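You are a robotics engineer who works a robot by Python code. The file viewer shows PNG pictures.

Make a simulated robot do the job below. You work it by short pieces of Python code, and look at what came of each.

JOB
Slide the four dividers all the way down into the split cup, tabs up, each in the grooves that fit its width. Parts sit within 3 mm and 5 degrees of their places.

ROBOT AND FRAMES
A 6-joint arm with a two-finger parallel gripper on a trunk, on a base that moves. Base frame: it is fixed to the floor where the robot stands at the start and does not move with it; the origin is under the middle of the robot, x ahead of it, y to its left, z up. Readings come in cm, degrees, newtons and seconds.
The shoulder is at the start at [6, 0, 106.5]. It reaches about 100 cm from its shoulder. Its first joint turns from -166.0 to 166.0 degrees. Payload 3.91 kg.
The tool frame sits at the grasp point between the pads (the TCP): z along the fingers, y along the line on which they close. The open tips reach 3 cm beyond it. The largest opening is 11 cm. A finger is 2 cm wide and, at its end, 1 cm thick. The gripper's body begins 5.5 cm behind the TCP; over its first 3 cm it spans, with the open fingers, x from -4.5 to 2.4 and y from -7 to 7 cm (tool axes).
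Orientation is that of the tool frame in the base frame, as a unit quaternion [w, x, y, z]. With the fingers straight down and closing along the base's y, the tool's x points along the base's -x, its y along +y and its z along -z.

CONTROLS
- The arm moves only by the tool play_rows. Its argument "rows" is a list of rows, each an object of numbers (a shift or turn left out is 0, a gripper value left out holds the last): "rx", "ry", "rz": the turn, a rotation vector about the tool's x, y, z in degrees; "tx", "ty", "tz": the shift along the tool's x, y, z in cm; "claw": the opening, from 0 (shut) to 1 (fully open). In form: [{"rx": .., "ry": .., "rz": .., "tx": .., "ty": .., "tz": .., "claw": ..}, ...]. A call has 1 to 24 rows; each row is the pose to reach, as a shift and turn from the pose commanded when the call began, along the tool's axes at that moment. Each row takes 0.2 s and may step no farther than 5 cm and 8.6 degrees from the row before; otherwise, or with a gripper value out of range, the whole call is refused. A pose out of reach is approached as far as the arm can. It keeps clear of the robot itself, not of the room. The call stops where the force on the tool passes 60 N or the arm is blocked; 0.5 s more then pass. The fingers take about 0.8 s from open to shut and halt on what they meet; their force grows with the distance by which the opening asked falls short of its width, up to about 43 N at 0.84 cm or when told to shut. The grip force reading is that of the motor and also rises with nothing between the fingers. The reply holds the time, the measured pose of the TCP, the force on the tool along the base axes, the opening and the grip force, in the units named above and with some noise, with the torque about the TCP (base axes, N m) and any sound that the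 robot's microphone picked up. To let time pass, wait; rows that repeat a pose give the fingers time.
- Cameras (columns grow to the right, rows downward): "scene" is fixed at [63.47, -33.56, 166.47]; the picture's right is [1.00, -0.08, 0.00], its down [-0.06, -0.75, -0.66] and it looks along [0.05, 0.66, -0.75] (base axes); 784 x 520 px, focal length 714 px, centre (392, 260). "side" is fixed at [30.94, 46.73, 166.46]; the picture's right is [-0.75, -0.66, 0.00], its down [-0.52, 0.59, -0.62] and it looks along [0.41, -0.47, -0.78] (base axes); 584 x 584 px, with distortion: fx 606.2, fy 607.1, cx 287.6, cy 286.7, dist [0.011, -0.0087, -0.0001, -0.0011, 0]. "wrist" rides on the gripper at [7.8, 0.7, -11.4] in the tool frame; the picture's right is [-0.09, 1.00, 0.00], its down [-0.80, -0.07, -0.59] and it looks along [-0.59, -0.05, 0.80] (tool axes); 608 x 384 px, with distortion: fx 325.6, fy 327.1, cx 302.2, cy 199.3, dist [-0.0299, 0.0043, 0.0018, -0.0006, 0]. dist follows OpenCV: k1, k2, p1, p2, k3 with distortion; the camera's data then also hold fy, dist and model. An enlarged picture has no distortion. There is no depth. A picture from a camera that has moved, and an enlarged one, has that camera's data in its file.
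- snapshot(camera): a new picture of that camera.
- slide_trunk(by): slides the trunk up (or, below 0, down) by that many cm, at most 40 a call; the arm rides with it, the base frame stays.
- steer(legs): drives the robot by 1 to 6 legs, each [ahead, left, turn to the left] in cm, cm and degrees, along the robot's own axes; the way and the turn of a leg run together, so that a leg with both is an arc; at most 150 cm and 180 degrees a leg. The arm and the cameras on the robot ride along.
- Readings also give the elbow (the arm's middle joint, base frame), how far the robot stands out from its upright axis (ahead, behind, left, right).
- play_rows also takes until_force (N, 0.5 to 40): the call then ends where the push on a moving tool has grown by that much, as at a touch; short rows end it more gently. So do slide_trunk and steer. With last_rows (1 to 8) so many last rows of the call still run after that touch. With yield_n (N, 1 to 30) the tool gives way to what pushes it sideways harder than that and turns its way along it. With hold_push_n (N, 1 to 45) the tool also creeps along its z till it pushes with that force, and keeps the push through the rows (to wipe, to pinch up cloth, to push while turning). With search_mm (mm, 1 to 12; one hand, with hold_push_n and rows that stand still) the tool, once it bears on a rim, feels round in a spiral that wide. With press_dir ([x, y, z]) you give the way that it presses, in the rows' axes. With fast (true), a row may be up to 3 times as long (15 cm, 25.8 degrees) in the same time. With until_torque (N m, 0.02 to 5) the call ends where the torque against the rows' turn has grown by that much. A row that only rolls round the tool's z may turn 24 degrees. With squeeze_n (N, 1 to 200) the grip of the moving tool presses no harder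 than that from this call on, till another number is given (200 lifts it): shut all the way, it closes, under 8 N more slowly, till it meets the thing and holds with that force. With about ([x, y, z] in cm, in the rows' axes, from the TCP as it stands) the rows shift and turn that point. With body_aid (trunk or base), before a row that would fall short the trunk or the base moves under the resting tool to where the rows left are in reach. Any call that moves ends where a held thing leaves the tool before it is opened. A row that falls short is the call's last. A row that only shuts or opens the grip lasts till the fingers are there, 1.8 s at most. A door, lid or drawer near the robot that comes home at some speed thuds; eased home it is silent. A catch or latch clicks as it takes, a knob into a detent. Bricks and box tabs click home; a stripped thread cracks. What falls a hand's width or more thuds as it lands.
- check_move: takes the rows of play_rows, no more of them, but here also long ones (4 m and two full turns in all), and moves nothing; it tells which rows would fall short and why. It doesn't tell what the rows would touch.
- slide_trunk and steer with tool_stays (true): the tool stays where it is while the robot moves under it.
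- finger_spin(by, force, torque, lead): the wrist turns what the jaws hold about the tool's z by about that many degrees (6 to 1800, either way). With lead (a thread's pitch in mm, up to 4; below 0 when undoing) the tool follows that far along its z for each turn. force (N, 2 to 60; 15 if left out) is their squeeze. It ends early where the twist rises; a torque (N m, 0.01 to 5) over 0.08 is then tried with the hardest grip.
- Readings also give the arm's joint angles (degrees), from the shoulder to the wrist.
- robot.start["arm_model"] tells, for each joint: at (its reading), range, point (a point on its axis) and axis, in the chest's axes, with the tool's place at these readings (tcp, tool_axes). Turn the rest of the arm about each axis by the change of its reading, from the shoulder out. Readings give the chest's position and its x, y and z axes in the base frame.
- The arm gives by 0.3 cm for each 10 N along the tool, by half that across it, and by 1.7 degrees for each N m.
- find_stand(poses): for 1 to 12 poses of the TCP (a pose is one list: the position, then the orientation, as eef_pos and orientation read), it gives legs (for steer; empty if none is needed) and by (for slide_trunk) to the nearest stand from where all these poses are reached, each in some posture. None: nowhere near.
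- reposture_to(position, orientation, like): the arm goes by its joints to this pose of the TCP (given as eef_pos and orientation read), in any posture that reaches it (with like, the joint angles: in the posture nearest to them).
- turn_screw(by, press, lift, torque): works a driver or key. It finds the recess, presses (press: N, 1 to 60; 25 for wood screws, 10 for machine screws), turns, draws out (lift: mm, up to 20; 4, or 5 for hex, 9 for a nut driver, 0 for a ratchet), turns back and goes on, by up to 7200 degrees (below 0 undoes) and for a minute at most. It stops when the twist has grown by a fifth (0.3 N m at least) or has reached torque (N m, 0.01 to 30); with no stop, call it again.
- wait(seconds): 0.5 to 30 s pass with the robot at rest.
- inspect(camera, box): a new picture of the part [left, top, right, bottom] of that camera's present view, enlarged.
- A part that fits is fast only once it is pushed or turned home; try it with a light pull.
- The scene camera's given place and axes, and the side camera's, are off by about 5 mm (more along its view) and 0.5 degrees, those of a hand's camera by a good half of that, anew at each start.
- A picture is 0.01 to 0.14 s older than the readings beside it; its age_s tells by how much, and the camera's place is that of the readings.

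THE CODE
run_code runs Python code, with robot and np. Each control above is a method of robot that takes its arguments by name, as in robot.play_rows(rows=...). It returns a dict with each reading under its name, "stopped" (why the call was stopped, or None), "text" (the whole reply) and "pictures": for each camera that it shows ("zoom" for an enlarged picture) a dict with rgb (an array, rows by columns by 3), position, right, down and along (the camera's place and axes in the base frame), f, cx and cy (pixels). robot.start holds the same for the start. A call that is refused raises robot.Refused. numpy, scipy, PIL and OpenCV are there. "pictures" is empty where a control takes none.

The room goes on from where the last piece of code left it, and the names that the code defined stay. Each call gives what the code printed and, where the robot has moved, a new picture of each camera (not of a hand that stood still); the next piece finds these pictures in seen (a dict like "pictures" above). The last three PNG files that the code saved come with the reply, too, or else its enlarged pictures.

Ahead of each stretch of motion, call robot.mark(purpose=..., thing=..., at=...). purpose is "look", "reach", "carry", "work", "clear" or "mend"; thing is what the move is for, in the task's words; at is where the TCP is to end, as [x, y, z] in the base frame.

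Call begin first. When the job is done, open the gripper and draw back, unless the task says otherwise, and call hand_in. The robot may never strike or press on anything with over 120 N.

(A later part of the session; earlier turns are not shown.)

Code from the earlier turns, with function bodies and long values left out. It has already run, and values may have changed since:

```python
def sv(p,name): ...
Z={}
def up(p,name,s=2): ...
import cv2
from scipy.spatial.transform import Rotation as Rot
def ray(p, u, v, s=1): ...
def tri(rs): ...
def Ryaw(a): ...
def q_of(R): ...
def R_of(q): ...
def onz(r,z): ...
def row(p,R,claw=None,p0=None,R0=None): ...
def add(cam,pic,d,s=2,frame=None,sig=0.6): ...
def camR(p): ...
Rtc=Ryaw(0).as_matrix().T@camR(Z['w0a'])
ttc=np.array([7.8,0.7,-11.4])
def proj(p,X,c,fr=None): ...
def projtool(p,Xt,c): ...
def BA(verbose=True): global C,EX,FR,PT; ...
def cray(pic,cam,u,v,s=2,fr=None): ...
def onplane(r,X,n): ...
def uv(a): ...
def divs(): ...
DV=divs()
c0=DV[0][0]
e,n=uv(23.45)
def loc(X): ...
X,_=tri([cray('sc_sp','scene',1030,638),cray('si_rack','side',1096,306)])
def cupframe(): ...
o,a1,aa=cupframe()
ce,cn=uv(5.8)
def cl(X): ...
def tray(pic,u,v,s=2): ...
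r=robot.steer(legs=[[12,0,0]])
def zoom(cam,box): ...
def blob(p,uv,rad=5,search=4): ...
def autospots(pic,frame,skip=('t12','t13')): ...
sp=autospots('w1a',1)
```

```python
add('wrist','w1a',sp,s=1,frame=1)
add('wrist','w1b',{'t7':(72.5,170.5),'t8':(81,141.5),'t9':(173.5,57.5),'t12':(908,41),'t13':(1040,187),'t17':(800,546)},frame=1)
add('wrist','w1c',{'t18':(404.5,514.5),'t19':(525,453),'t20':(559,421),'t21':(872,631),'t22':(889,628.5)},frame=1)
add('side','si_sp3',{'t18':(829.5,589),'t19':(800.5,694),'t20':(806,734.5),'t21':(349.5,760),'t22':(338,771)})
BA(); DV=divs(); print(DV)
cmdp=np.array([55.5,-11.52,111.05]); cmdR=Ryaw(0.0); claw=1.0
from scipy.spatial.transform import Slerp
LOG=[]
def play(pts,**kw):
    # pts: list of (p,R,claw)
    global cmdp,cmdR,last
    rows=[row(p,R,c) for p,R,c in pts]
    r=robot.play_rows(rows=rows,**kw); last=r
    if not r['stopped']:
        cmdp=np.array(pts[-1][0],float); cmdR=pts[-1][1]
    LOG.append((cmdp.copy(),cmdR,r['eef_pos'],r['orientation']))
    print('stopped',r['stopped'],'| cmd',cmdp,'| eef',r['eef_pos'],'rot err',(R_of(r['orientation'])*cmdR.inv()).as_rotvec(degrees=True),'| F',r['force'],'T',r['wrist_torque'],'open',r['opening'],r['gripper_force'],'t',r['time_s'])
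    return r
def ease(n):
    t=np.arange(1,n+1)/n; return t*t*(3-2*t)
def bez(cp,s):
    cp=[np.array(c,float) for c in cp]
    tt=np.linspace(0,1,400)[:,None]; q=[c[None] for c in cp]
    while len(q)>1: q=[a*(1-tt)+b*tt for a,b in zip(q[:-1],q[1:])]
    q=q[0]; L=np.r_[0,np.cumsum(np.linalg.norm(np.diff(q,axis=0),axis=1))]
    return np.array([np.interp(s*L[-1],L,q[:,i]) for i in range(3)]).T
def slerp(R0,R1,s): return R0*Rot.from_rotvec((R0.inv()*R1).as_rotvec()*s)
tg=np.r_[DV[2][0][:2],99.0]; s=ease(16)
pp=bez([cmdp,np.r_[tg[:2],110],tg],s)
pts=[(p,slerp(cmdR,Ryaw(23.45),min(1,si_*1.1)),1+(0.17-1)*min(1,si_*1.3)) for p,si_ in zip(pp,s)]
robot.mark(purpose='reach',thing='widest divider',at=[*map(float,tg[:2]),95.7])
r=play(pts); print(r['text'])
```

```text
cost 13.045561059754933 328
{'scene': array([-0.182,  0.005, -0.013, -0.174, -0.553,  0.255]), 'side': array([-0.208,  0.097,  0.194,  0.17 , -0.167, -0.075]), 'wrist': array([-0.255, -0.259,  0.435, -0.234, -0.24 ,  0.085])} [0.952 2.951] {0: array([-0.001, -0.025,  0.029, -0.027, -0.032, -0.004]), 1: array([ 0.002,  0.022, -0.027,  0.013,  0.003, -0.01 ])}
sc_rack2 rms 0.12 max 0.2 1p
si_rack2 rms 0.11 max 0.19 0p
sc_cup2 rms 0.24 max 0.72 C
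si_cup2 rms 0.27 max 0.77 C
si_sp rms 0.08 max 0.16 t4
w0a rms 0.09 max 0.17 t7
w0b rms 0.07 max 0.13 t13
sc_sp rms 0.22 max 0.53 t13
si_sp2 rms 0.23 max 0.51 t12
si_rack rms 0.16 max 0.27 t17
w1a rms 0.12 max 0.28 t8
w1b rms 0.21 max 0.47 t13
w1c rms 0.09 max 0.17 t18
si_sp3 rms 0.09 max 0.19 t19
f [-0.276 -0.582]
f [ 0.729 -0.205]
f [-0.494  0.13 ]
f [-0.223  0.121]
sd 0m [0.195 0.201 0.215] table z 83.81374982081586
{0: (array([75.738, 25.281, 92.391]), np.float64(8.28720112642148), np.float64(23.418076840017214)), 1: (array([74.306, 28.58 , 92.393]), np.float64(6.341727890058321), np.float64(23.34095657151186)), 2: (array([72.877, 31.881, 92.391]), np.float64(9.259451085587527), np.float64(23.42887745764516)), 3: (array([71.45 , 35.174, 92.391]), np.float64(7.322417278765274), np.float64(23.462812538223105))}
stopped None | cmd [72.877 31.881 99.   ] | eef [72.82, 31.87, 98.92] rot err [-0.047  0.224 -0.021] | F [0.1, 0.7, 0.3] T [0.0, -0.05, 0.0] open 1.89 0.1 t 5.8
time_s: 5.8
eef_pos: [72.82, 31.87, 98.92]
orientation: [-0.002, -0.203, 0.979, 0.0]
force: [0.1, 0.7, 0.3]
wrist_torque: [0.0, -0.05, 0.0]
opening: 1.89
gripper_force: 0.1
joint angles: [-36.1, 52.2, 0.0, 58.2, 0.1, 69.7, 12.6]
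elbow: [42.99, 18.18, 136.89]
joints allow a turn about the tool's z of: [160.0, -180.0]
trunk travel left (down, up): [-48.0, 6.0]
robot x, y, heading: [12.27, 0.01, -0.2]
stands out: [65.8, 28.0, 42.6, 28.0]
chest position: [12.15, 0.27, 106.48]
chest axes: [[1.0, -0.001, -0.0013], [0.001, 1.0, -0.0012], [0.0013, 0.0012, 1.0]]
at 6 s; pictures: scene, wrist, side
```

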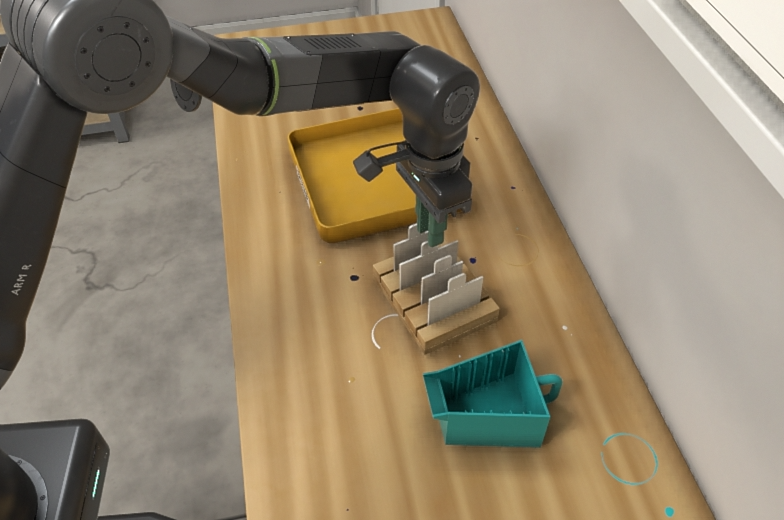

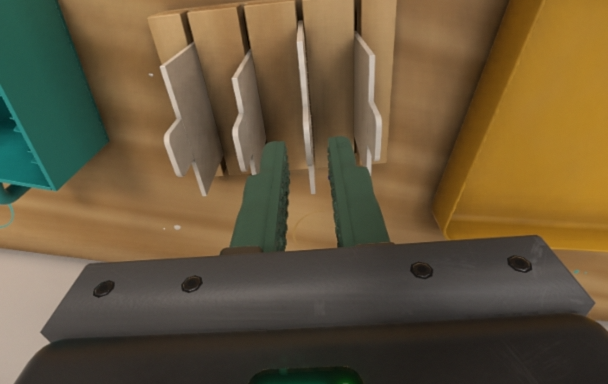

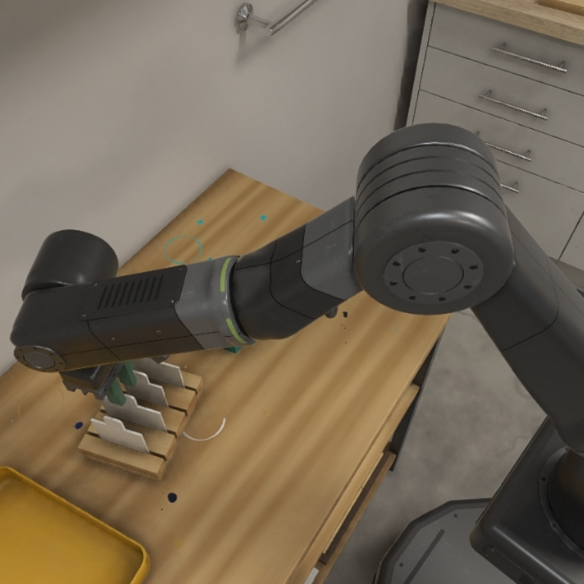

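```python
Z['w2a']=zoom('wrist',[130,0,430,200]); Z['w2b']=zoom('wrist',[240,110,380,200]); Z['sc_g2']=zoom('scene',[365,180,505,273])
print({k:v for k,v in Z['w2a'].items() if k!='rgb'})
for k in ['0m','0p','1m','1p','2m','2p','3m','3p','t17']: print(k,2*proj(Z['w2a'],PT[k],C['wrist']))
up(Z['w2a'],'a.png');up(Z['w2b'],'b.png');up(Z['sc_g2'],'c.png')
```

```text
{'position': array([ 65.51,  29.46, 110.33]), 'right': array([-0.312,  0.95 , -0.   ]), 'down': array([0.766, 0.251, 0.592]), 'along': array([ 0.563,  0.185, -0.806]), 'f': 614.3, 'cx': 346.7, 'cy': 382.6, 'age_s': 0.097}
0m [157.261 248.472]
0p [325.173 745.686]
1m [435.7   296.371]
1p [517.979 682.658]
2m [684.731 153.199]
2p [737.803 736.882]
3m [962.503 205.102]
3p [947.674 673.385]
t17 [115.911 284.083]
at 6 s; pictures: a.png, b.png, c.png
```

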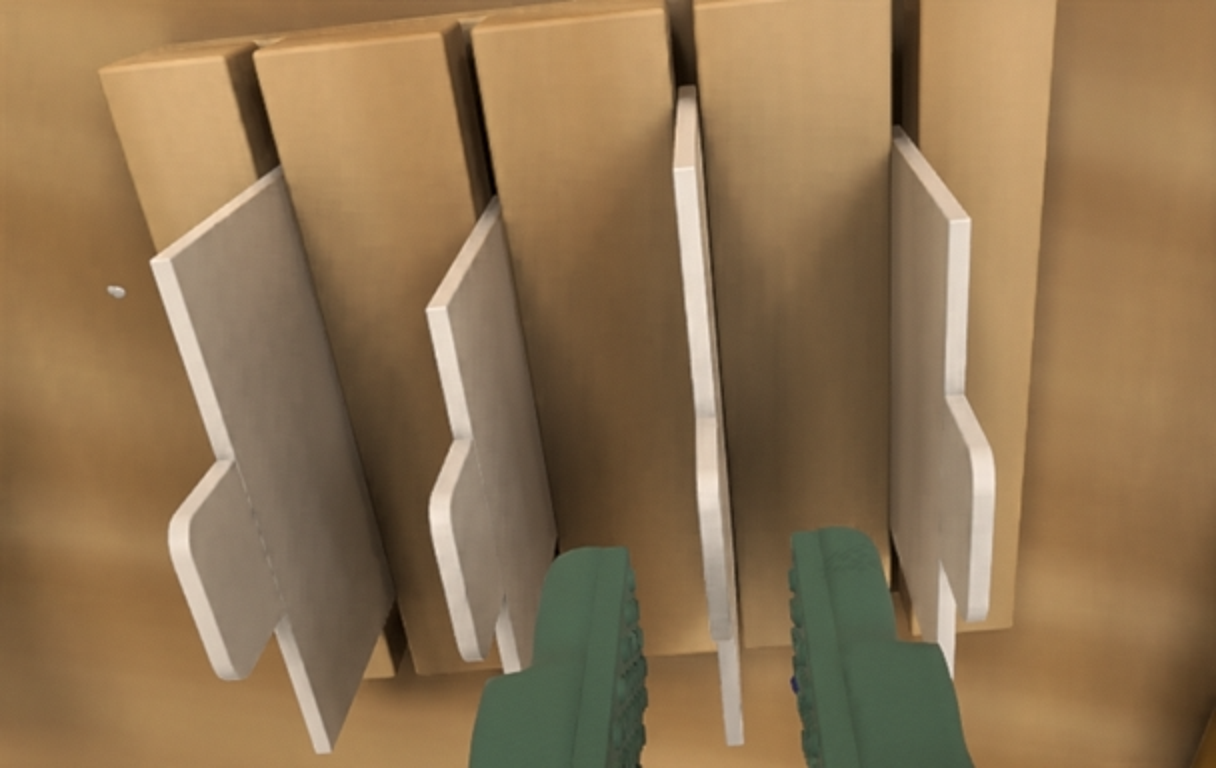

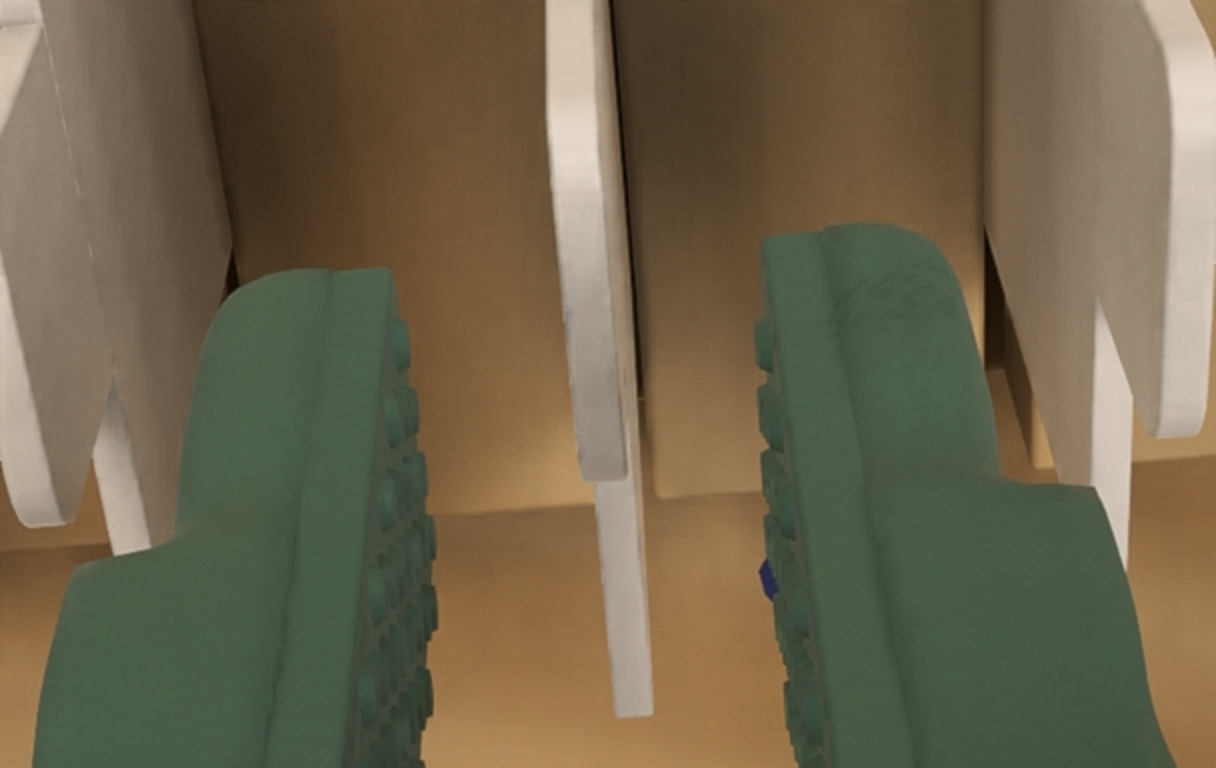

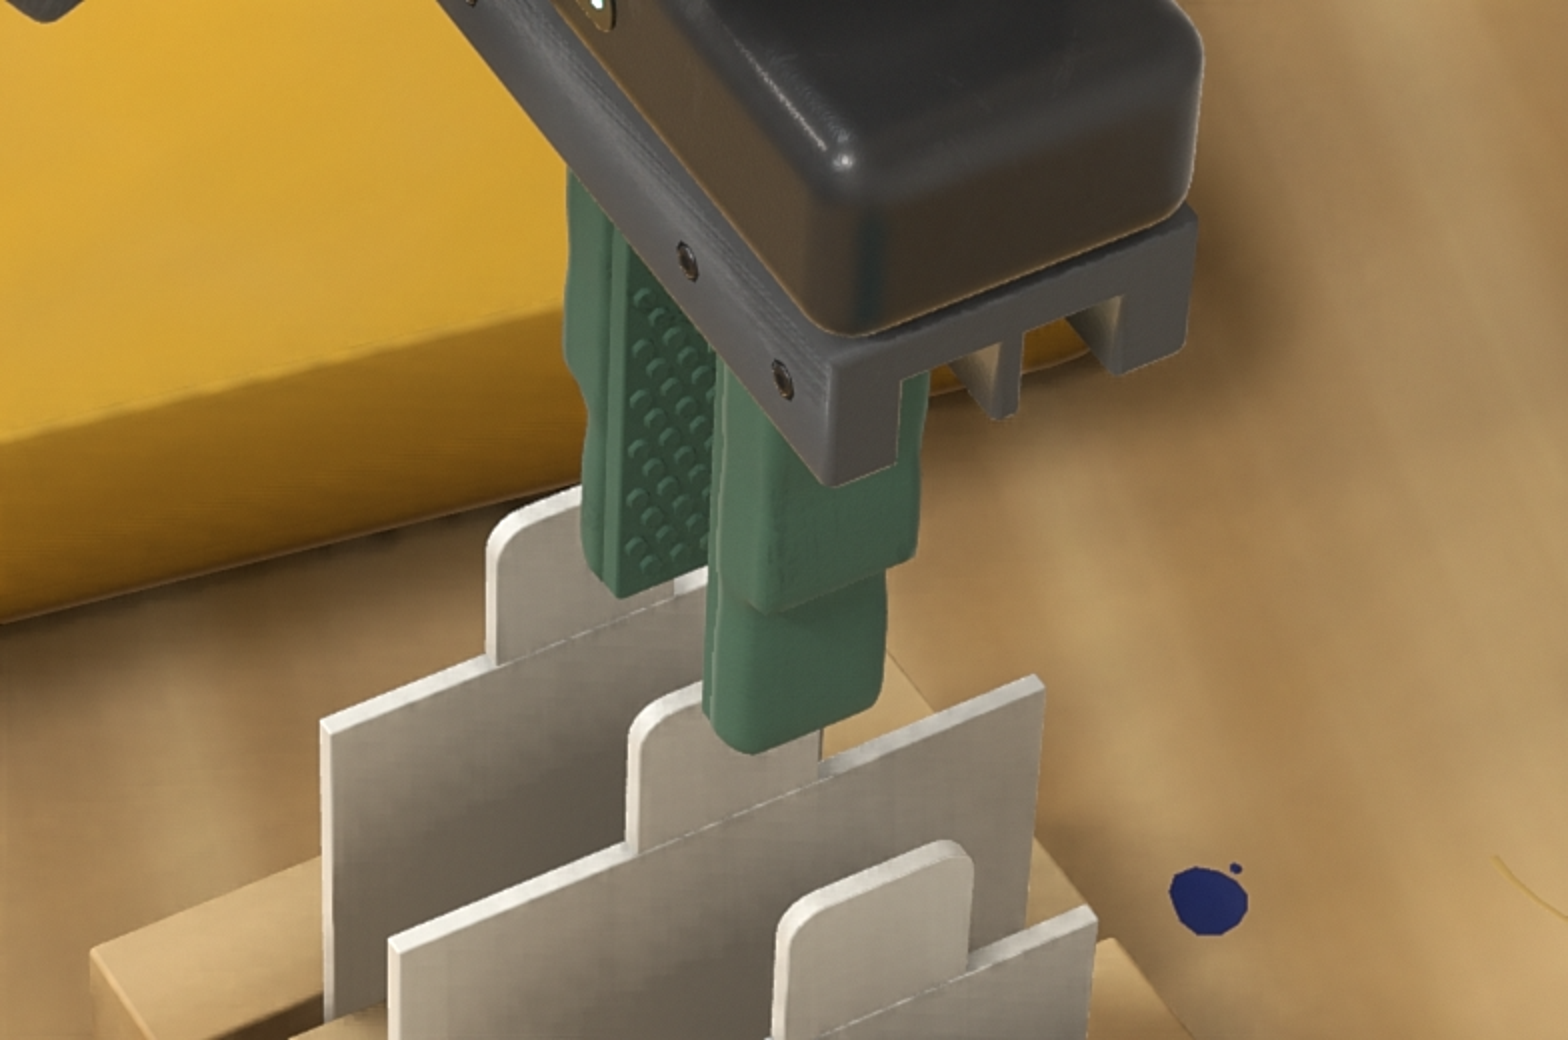

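```python
add('wrist','w2a',{'0m':(160.5,262),'0p':(323.5,752.5),'1m':(436.5,309),'2m':(684.5,168.5),'2p':(735,744.5),'3m':(960.5,220),'t17':(116.5,292)},frame=2)
BA(); DV=divs(); print(DV)
def toolpose(p,fr=None):
    R=camR(p); c=C['wrist']; o=np.array(p['position'])+R@c[:3]
    if fr is not None:
        o=o+fr[:3]; R=Rot.from_rotvec(fr[3:],degrees=True).as_matrix()@R
    Rt=R@Rtc.T; return o-Rt@(ttc+Rtc@c[:3]),Rot.from_matrix(Rt)
tp,tR=toolpose(Z['w2a'],FR[2]); print(tp,(tR*cmdR.inv()).as_rotvec(degrees=True), toolpose(Z['w2a'])[0])
for k in ['2m','2p']: print(k,tR.inv().apply(PT[k]-tp))
for q in [(390,268),(762,238),(332,270),(820,232)]: print(onplane(tray('w2b',*q),np.array([0,0,2.95]),np.array([0,0,1.])))
X,e_=tri([cray('w2b','wrist',762,238,fr=FR[2]),cray('sc_g2','scene',619,598)]); print(tR.inv().apply(X-tp),e_)
Z['w2c']=zoom('wrist',[60,230,250,350]);Z['w2d']=zoom('wrist',[380,210,570,330]);Z['w2e']=zoom('wrist',[0,80,240,240])
up(Z['w2c'],'a.png');up(Z['w2d'],'b.png');up(Z['w2e'],'c.png')
```

```text
cost 15.627635482391206 348
{'scene': array([-0.127, -0.008, -0.13 , -0.169, -0.494,  0.371]), 'side': array([-0.442,  0.089,  0.072,  0.174, -0.071,  0.02 ]), 'wrist': array([-0.251, -0.263,  0.439, -0.236, -0.257,  0.161])} [0.952 2.955] {0: array([-0.001, -0.023,  0.027, -0.022, -0.03 , -0.028]), 1: array([ 0.014,  0.017, -0.025,  0.005, -0.005, -0.056]), 2: array([-0.015,  0.002, -0.002,  0.01 ,  0.012,  0.058])}
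sc_rack2 rms 0.11 max 0.2 1p
si_rack2 rms 0.2 max 0.42 0p
sc_cup2 rms 0.24 max 0.71 C
si_cup2 rms 0.27 max 0.74 C
si_sp rms 0.08 max 0.17 t1
w0a rms 0.09 max 0.17 t3
w0b rms 0.07 max 0.11 t9
sc_sp rms 0.22 max 0.56 t13
si_sp2 rms 0.22 max 0.49 t12
si_rack rms 0.13 max 0.22 t17
w1a rms 0.11 max 0.27 t8
w1b rms 0.2 max 0.46 t13
w1c rms 0.09 max 0.16 t21
si_sp3 rms 0.09 max 0.21 t19
w2a rms 0.23 max 0.61 0p
f [-0.363 -0.152]
f [0.762 0.175]
f [-0.615 -0.245]
f [-0.22 -0.23]
sd 0m [0.069 0.056 0.129] table z 83.73938114018189
{0: (array([75.903, 25.315, 92.329]), np.float64(8.294035471208536), np.float64(23.212968971590318)), 1: (array([74.475, 28.627, 92.331]), np.float64(6.354855182487857), np.float64(23.199949838214536)), 2: (array([73.051, 31.939, 92.329]), np.float64(9.275874262226733), np.float64(23.256051857976466)), 3: (array([71.626, 35.245, 92.33 ]), np.float64(7.3379868949200615), np.float64(23.29260696630905))}
[72.919 31.88  98.912] [-0.1    0.092 -0.181] [72.938 31.869 98.915]
2m [4.479 0.009 6.59 ]
2p [-4.797  0.007  6.576]
[ 0.959 -1.028  2.95 ]
[0.95  1.015 2.95 ]
[ 0.976 -1.346  2.95 ]
[0.956 1.331 2.95 ]
[0.821 1.025 3.184] [np.float64(0.01160811094703551), np.float64(0.011608110947037184)]
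at 6 s; pictures: a.png, b.png, c.png
```

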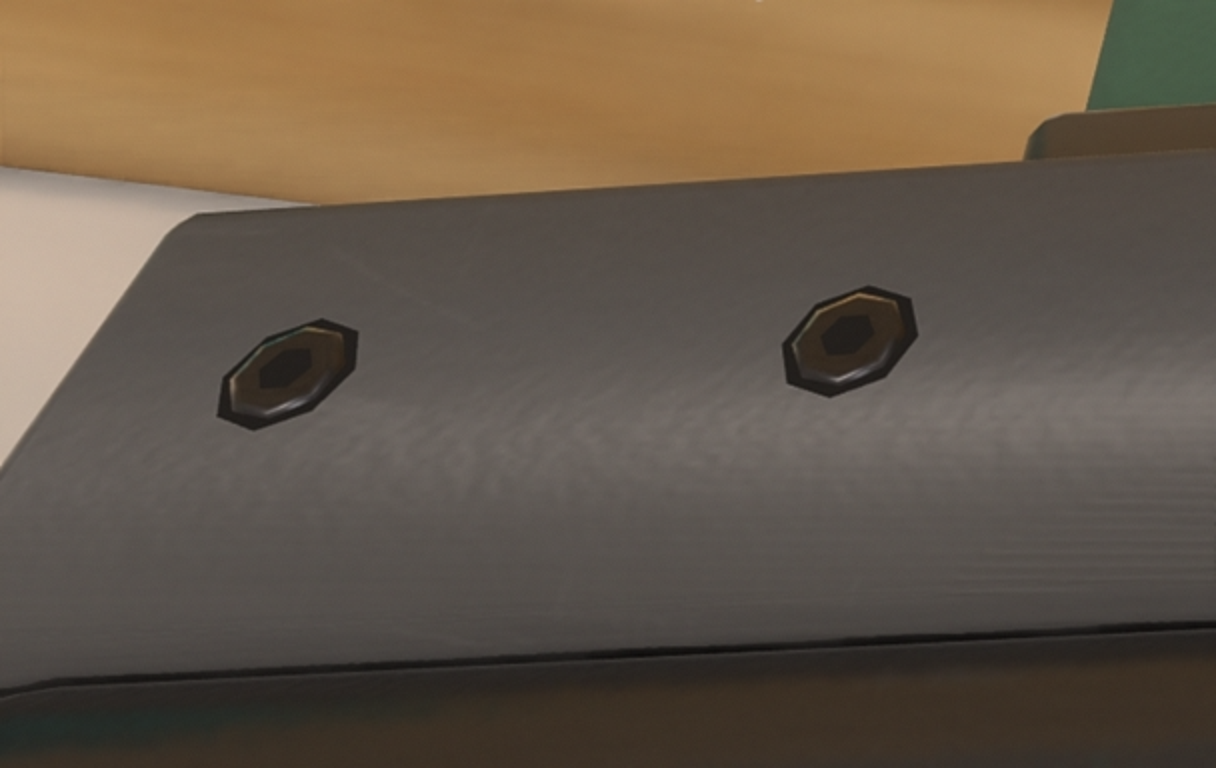

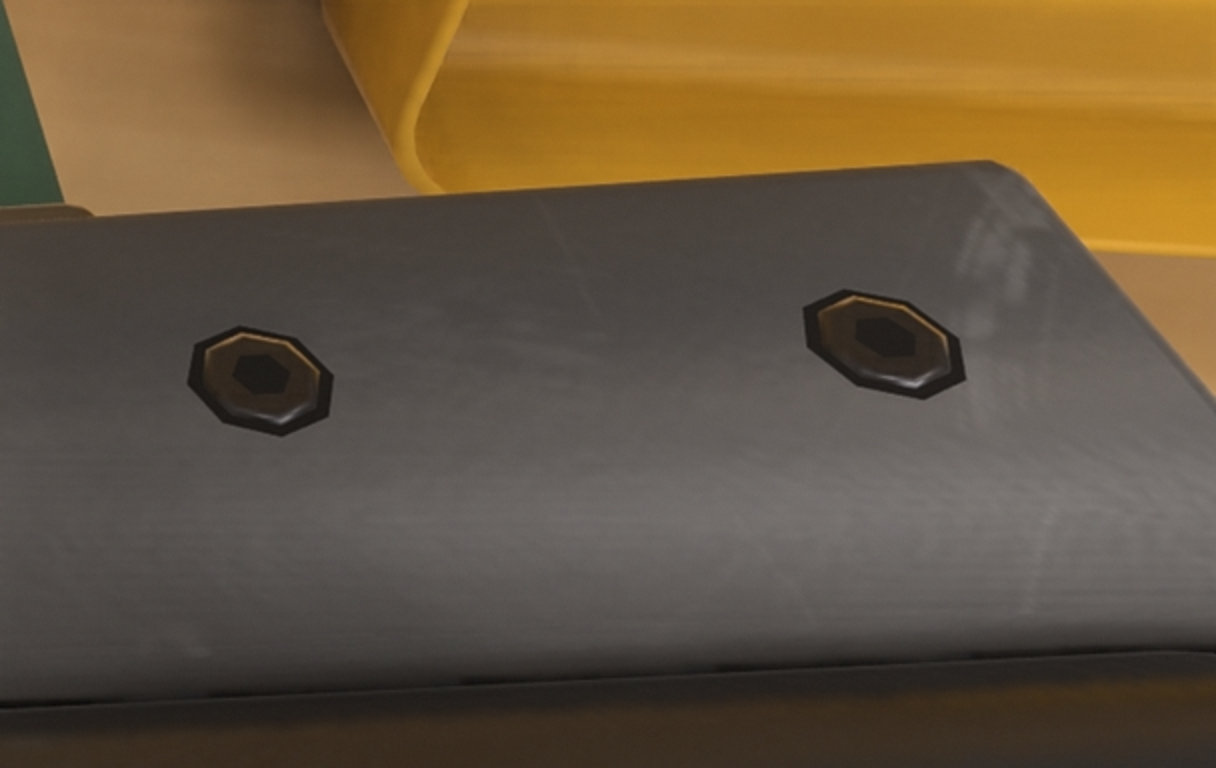

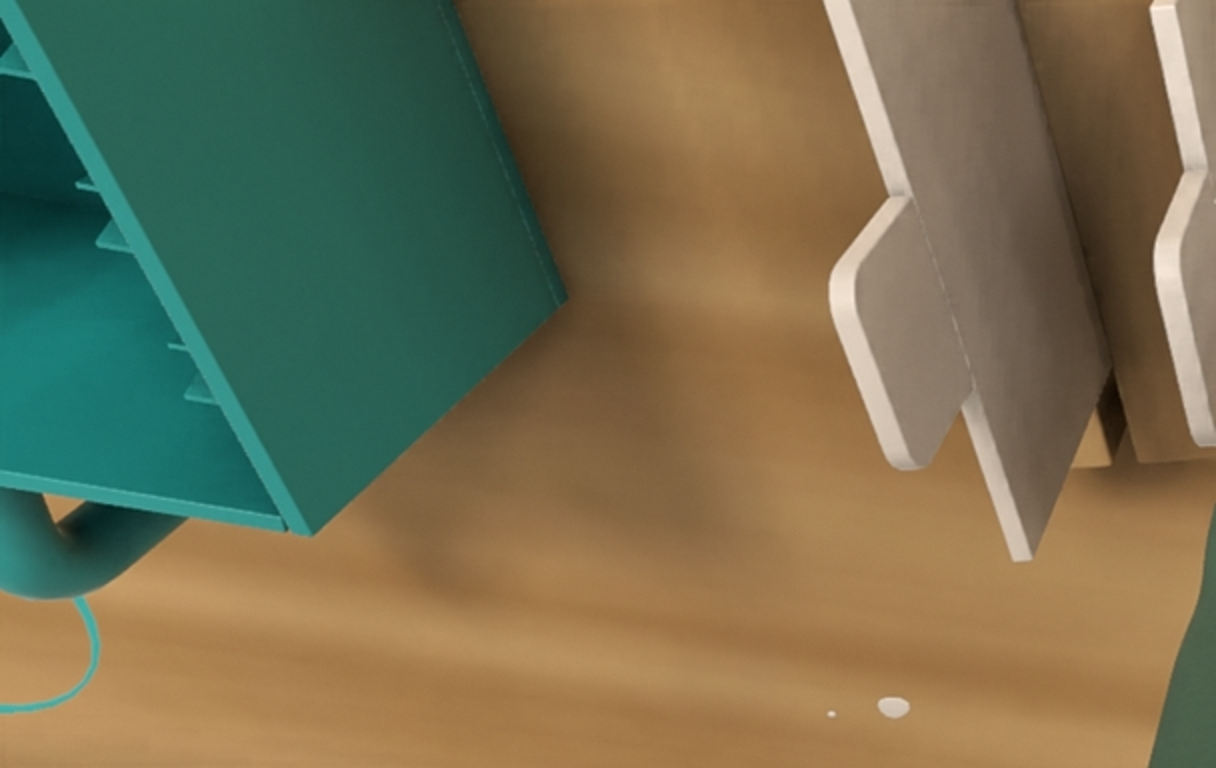

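```python
add('wrist','w2e',{'A':(311,537),'p7':(168,346),'p8':(185,398),'p5':(76,185),'p6':(95,244),'0p':(1022,561)},frame=2,sig=0.9)
add('wrist','w2c',{'g1':(285.5,368),'g2':(848,335)},frame=2); add('scene','sc_g2',{'g1':(782,380),'g2':(686,261),'g3':(619,598)}); add('wrist','w2b',{'g3':(762,238)},frame=2,sig=1.5)
import inspect as _i
_pt=projtool
def projtool(p,Xt,c):
    Xt=np.array(Xt,float)
    if Xt.ndim==1 and abs(abs(Xt[1])-5.49)<1e-9: Xt[1]*=5.565/5.49
    return _pt(p,Xt,c)
BA(); DV=divs(); print(DV)
tp,tR=toolpose(Z['w2a'],FR[2]); print(tp,(tR*cmdR.inv()).as_rotvec(degrees=True), toolpose(Z['w2a'])[0])
for k in ['2m','2p','g1','g2','g3']: print(k,tR.inv().apply(PT[k]-tp))
gx=tR.inv().apply(PT['g1']-tp)[0]
for pic,q in [('w2c',(285.5,368)),('w2c',(848,335)),('w2d',(261.5,374)),('w2d',(885,337))]: print(onplane(tray(pic,*q),np.array([gx,0,0]),np.array([1.,0,0])))
```

```text
cost 17.293339224575764 372
{'scene': array([-0.267, -0.044, -0.115, -0.142, -0.483,  0.383]), 'side': array([-0.43 ,  0.07 , -0.009,  0.19 , -0.014,  0.027]), 'wrist': array([-0.26 , -0.225,  0.247, -0.163, -0.241,  0.175])} [0.963 2.969] {0: array([ 0.006, -0.025,  0.033, -0.027, -0.051, -0.039]), 1: array([ 0.01 ,  0.016, -0.023, -0.005, -0.023, -0.071]), 2: array([-0.017,  0.003, -0.01 ,  0.01 ,  0.061,  0.086])}
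sc_rack2 rms 0.12 max 0.25 1m
si_rack2 rms 0.21 max 0.52 0m
sc_cup2 rms 0.24 max 0.69 C
si_cup2 rms 0.29 max 0.74 E
si_sp rms 0.09 max 0.17 t4
w0a rms 0.1 max 0.19 t3
w0b rms 0.07 max 0.14 t9
sc_sp rms 0.26 max 0.55 t13
si_sp2 rms 0.22 max 0.45 t12
si_rack rms 0.21 max 0.37 t17
w1a rms 0.12 max 0.29 t4
w1b rms 0.21 max 0.55 t13
w1c rms 0.09 max 0.15 t19
si_sp3 rms 0.09 max 0.25 t19
w2a rms 0.22 max 0.47 0m
w2e rms 0.21 max 0.41 0p
w2c rms 0.02 max 0.04 g1
sc_g2 rms 0.1 max 0.15 g3
w2b rms 0.38 max 0.54 g3
f [-0.503 -0.048]
f [0.568 0.225]
f [-0.491 -0.301]
f [-0.049 -0.359]
sd 0m [0.068 0.055 0.127] table z 83.93729207619513
{0: (array([75.766, 25.286, 92.509]), np.float64(8.2756232454478), np.float64(23.200773117053085)), 1: (array([74.34 , 28.593, 92.512]), np.float64(6.340510313836546), np.float64(23.18006120810854)), 2: (array([72.919, 31.901, 92.509]), np.float64(9.256803373240349), np.float64(23.25050592854761)), 3: (array([71.498, 35.203, 92.51 ]), np.float64(7.323969474636525), np.float64(23.268706051476816))}
[72.906 31.885 98.898] [-0.1    0.142 -0.153] [72.938 31.869 98.915]
2m [4.591 0.017 6.4  ]
2p [-4.666  0.01   6.378]
g1 [ 2.329 -4.612 -6.378]
g2 [ 2.335 -2.536 -6.391]
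g3 [0.939 1.029 2.996]
[ 2.329 -4.612 -6.378]
[ 2.329 -2.539 -6.386]
[ 2.329  2.493 -6.4  ]
[ 2.329  4.557 -6.406]
at 6 s; pictures: none, as the robot has not moved
```

```python
p0=cmdp.copy(); tg=p0+np.array([0.01,0.03,-2.9])
pts=[(p0+(tg-p0)*s,cmdR,0.17) for s in ease(4)]+[(tg,cmdR,0.0)]
r=play(pts)
Z['w3a']=zoom('wrist',[150,30,450,240]); up(Z['w3a'],'a.png'); print(toolpose(Z['w3a'])[0])
```

```text
stopped None | cmd [72.887 31.911 96.1  ] | eef [73.0, 31.93, 95.93] rot err [-0.182  0.313 -0.021] | F [0.7, 0.2, 0.4] T [0.03, -0.01, -0.03] open 0.17 42.8 t 7.6
[72.874 31.936 96.031]
at 8 s; pictures: scene, wrist, side, a.png
```

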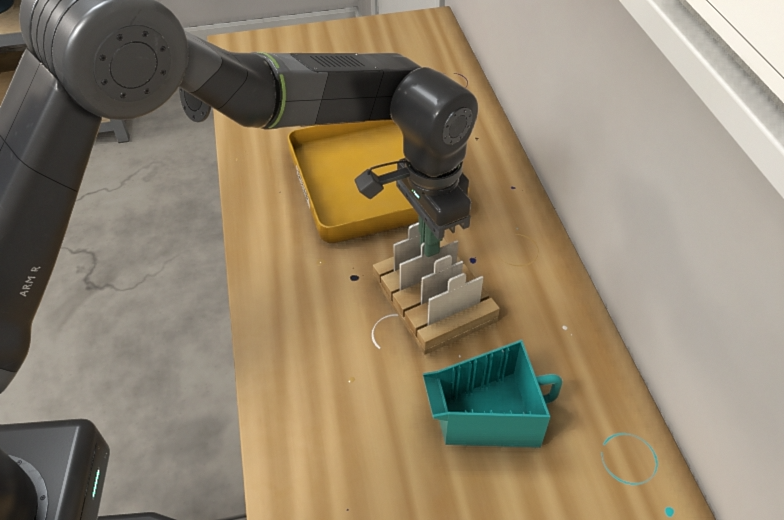

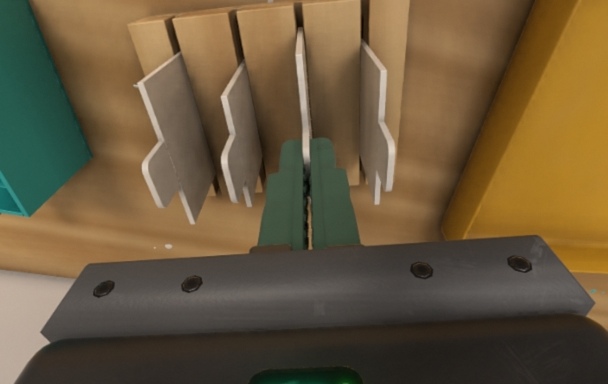

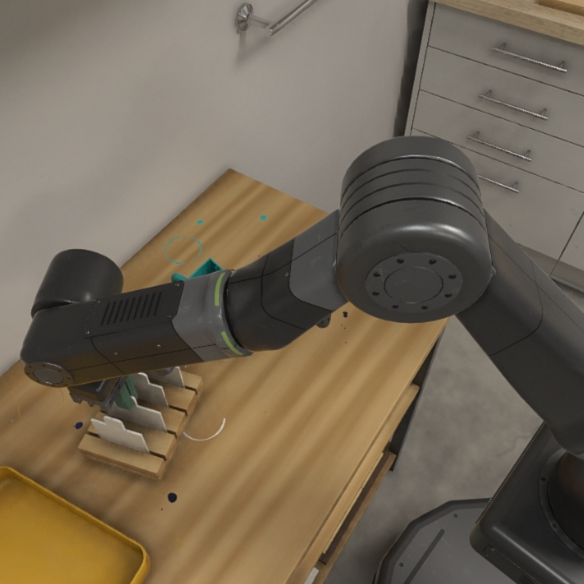

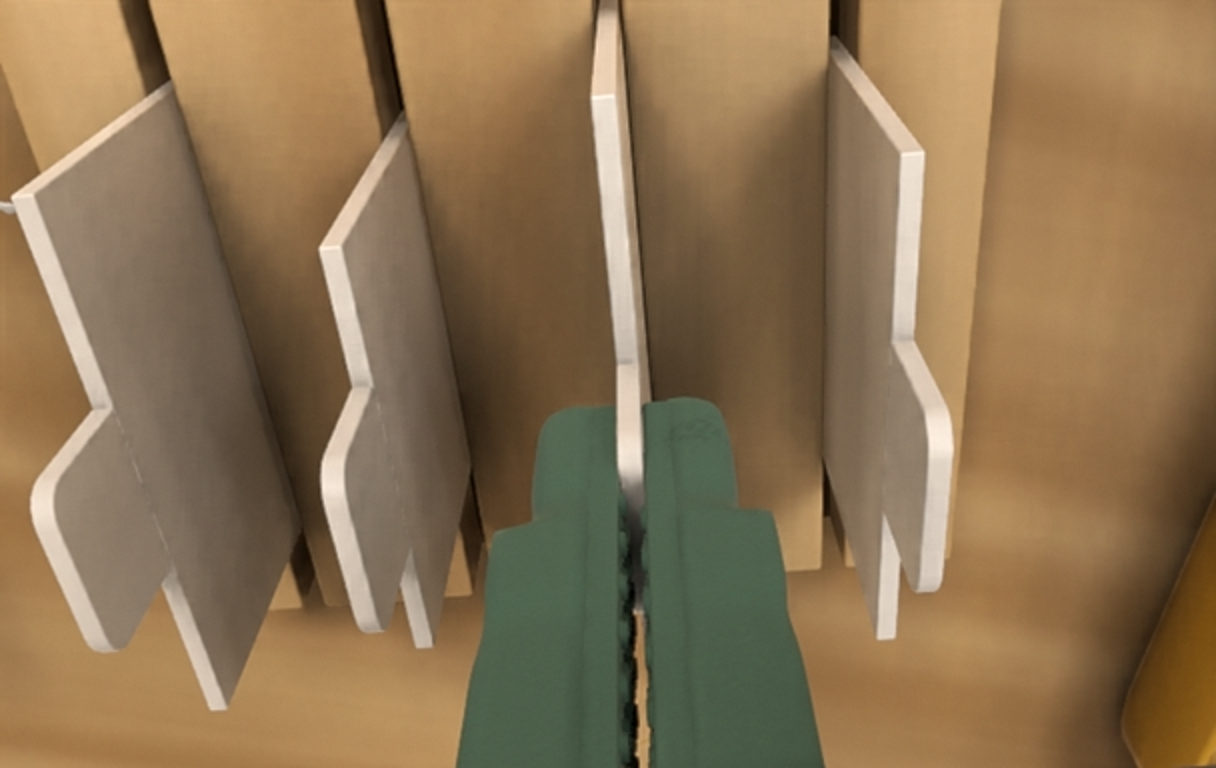

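```python
def cupfit():
    o,a1,aa=cupframe(); a=np.mean([a1]+aa); ce,cn=uv(a)
    g=[np.mean([PT[s+str(i)] for s in 'pm' for i in (2*j+1,2*j+2)],0) for j in range(4)]
    return o,a,g
co,ca,GR=cupfit(); print(co,ca,GR)
def timed(ps,ys,cl,n=None,vmax=3.8,wmax=7.4):
    # dense path -> rows with smooth start and end
    ps=np.array(ps);ys=np.array(ys);cl=np.array(cl)
    d=(( np.linalg.norm(np.diff(ps,axis=0),axis=1)/vmax)**4+(np.abs(np.diff(ys))/wmax)**4)**.25
    L=np.r_[0,np.cumsum(d)]
    ramp=[0.15,0.4,0.7]
    m=max(0,int(np.ceil(L[-1]-2*sum(ramp)))); w=np.array(ramp+[1]*m+ramp[::-1]); s=np.cumsum(w)/w.sum()*L[-1]
    return [(np.array([np.interp(x,L,ps[:,i]) for i in range(3)]),np.interp(x,L,ys),np.interp(x,L,cl)) for x in s]
def bezd(cp,n=200):
    tt=np.linspace(0,1,n)[:,None]; q=[np.array(c,float)[None] for c in cp]
    while len(q)>1: q=[a*(1-tt)+b*tt for a,b in zip(q[:-1],q[1:])]
    return q[0]
def carry(b,Rb,zs=106,z1=110,z2=110.5):
    a=cmdp.copy(); Ra=cmdR
    ang=np.linalg.norm((Ra.inv()*Rb).as_rotvec(degrees=True))
    ps=np.vstack([bezd([a,[*a[:2],zs]],50)[:-1],bezd([[*a[:2],zs],[*a[:2],z1],[*b[:2],z2],b])])
    fr=np.linalg.norm(ps[:,:2]-a[:2],axis=1)/np.linalg.norm(b[:2]-a[:2])
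    return [(p,slerp(Ra,Rb,y/ang),None) for p,y,c in timed(ps,fr*ang,fr*0)]
tg=np.r_[GR[3][:2],103.4]
pts=carry(tg,Ryaw(ca+90+0.1)); print(len(pts)); print(np.array([p for p,_,_ in pts]))
print(robot.check_move(rows=[row(*p) for p in pts])['text'])
robot.mark(purpose='carry',thing='widest divider',at=[*map(float,tg)])
r=play(pts)
```

```text
[72.014 10.224 91.711] 5.647559547137585 [array([74.51 , 10.464, 91.612]), array([76.7  , 10.686, 91.613]), array([78.882, 10.894, 91.625]), array([81.083, 11.113, 91.62 ])]
17
[[ 72.887  31.911  96.655]
 [ 72.887  31.911  98.137]
 [ 72.887  31.911 100.729]
 [ 72.887  31.911 104.432]
 [ 73.249  30.995 107.343]
 [ 74.033  29.004 108.187]
 [ 74.824  26.997 108.613]
 [ 75.616  24.987 108.833]
 [ 76.409  22.976 108.9  ]
 [ 77.201  20.965 108.83 ]
 [ 77.994  18.954 108.616]
 [ 78.785  16.947 108.231]
 [ 79.573  14.945 107.61 ]
 [ 80.354  12.965 106.571]
 [ 80.87   11.654 105.242]
 [ 81.066  11.157 103.953]
 [ 81.083  11.113 103.4  ]]
every row is in reach
stopped None | cmd [ 81.083  11.113 103.4  ] | eef [80.92, 10.99, 103.37] rot err [-0.008  0.162 -0.395] | F [1.2, 0.1, -0.4] T [0.04, 0.01, 0.0] open 0.17 42.9 t 11.4
at 11 s; pictures: scene, wrist, side
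```

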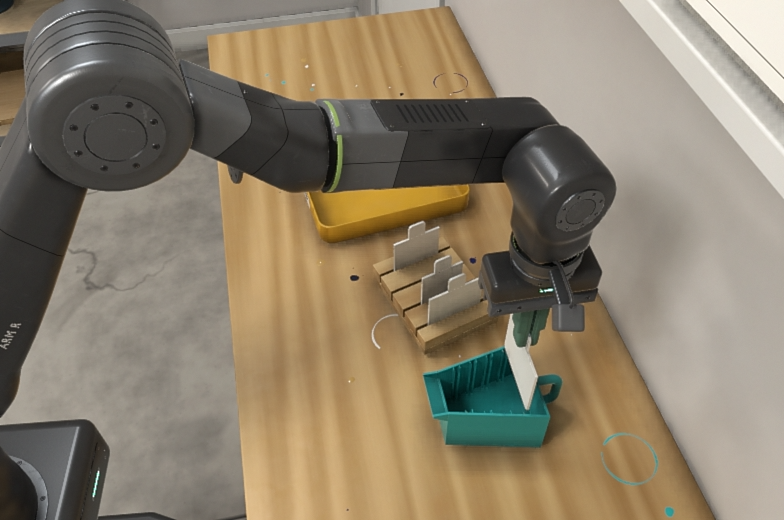

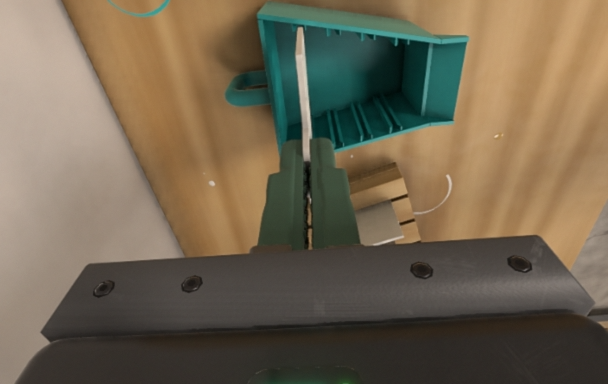

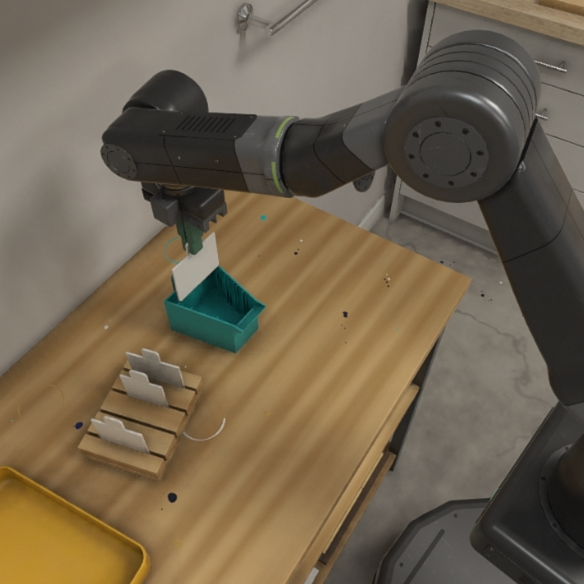

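```python
Z['h1s']=zoom('scene',[440,308,605,418]);Z['h1i']=zoom('side',[150,222,248,320]);Z['h1w']=zoom('wrist',[240,0,480,155])
print(toolpose(Z['h1w'])[0])
up(Z['h1s'],'a.png');up(Z['h1i'],'b.png');up(Z['h1w'],'c.png')
```

```text
[ 81.034  11.107 103.364]
at 11 s; pictures: a.png, b.png, c.png
```

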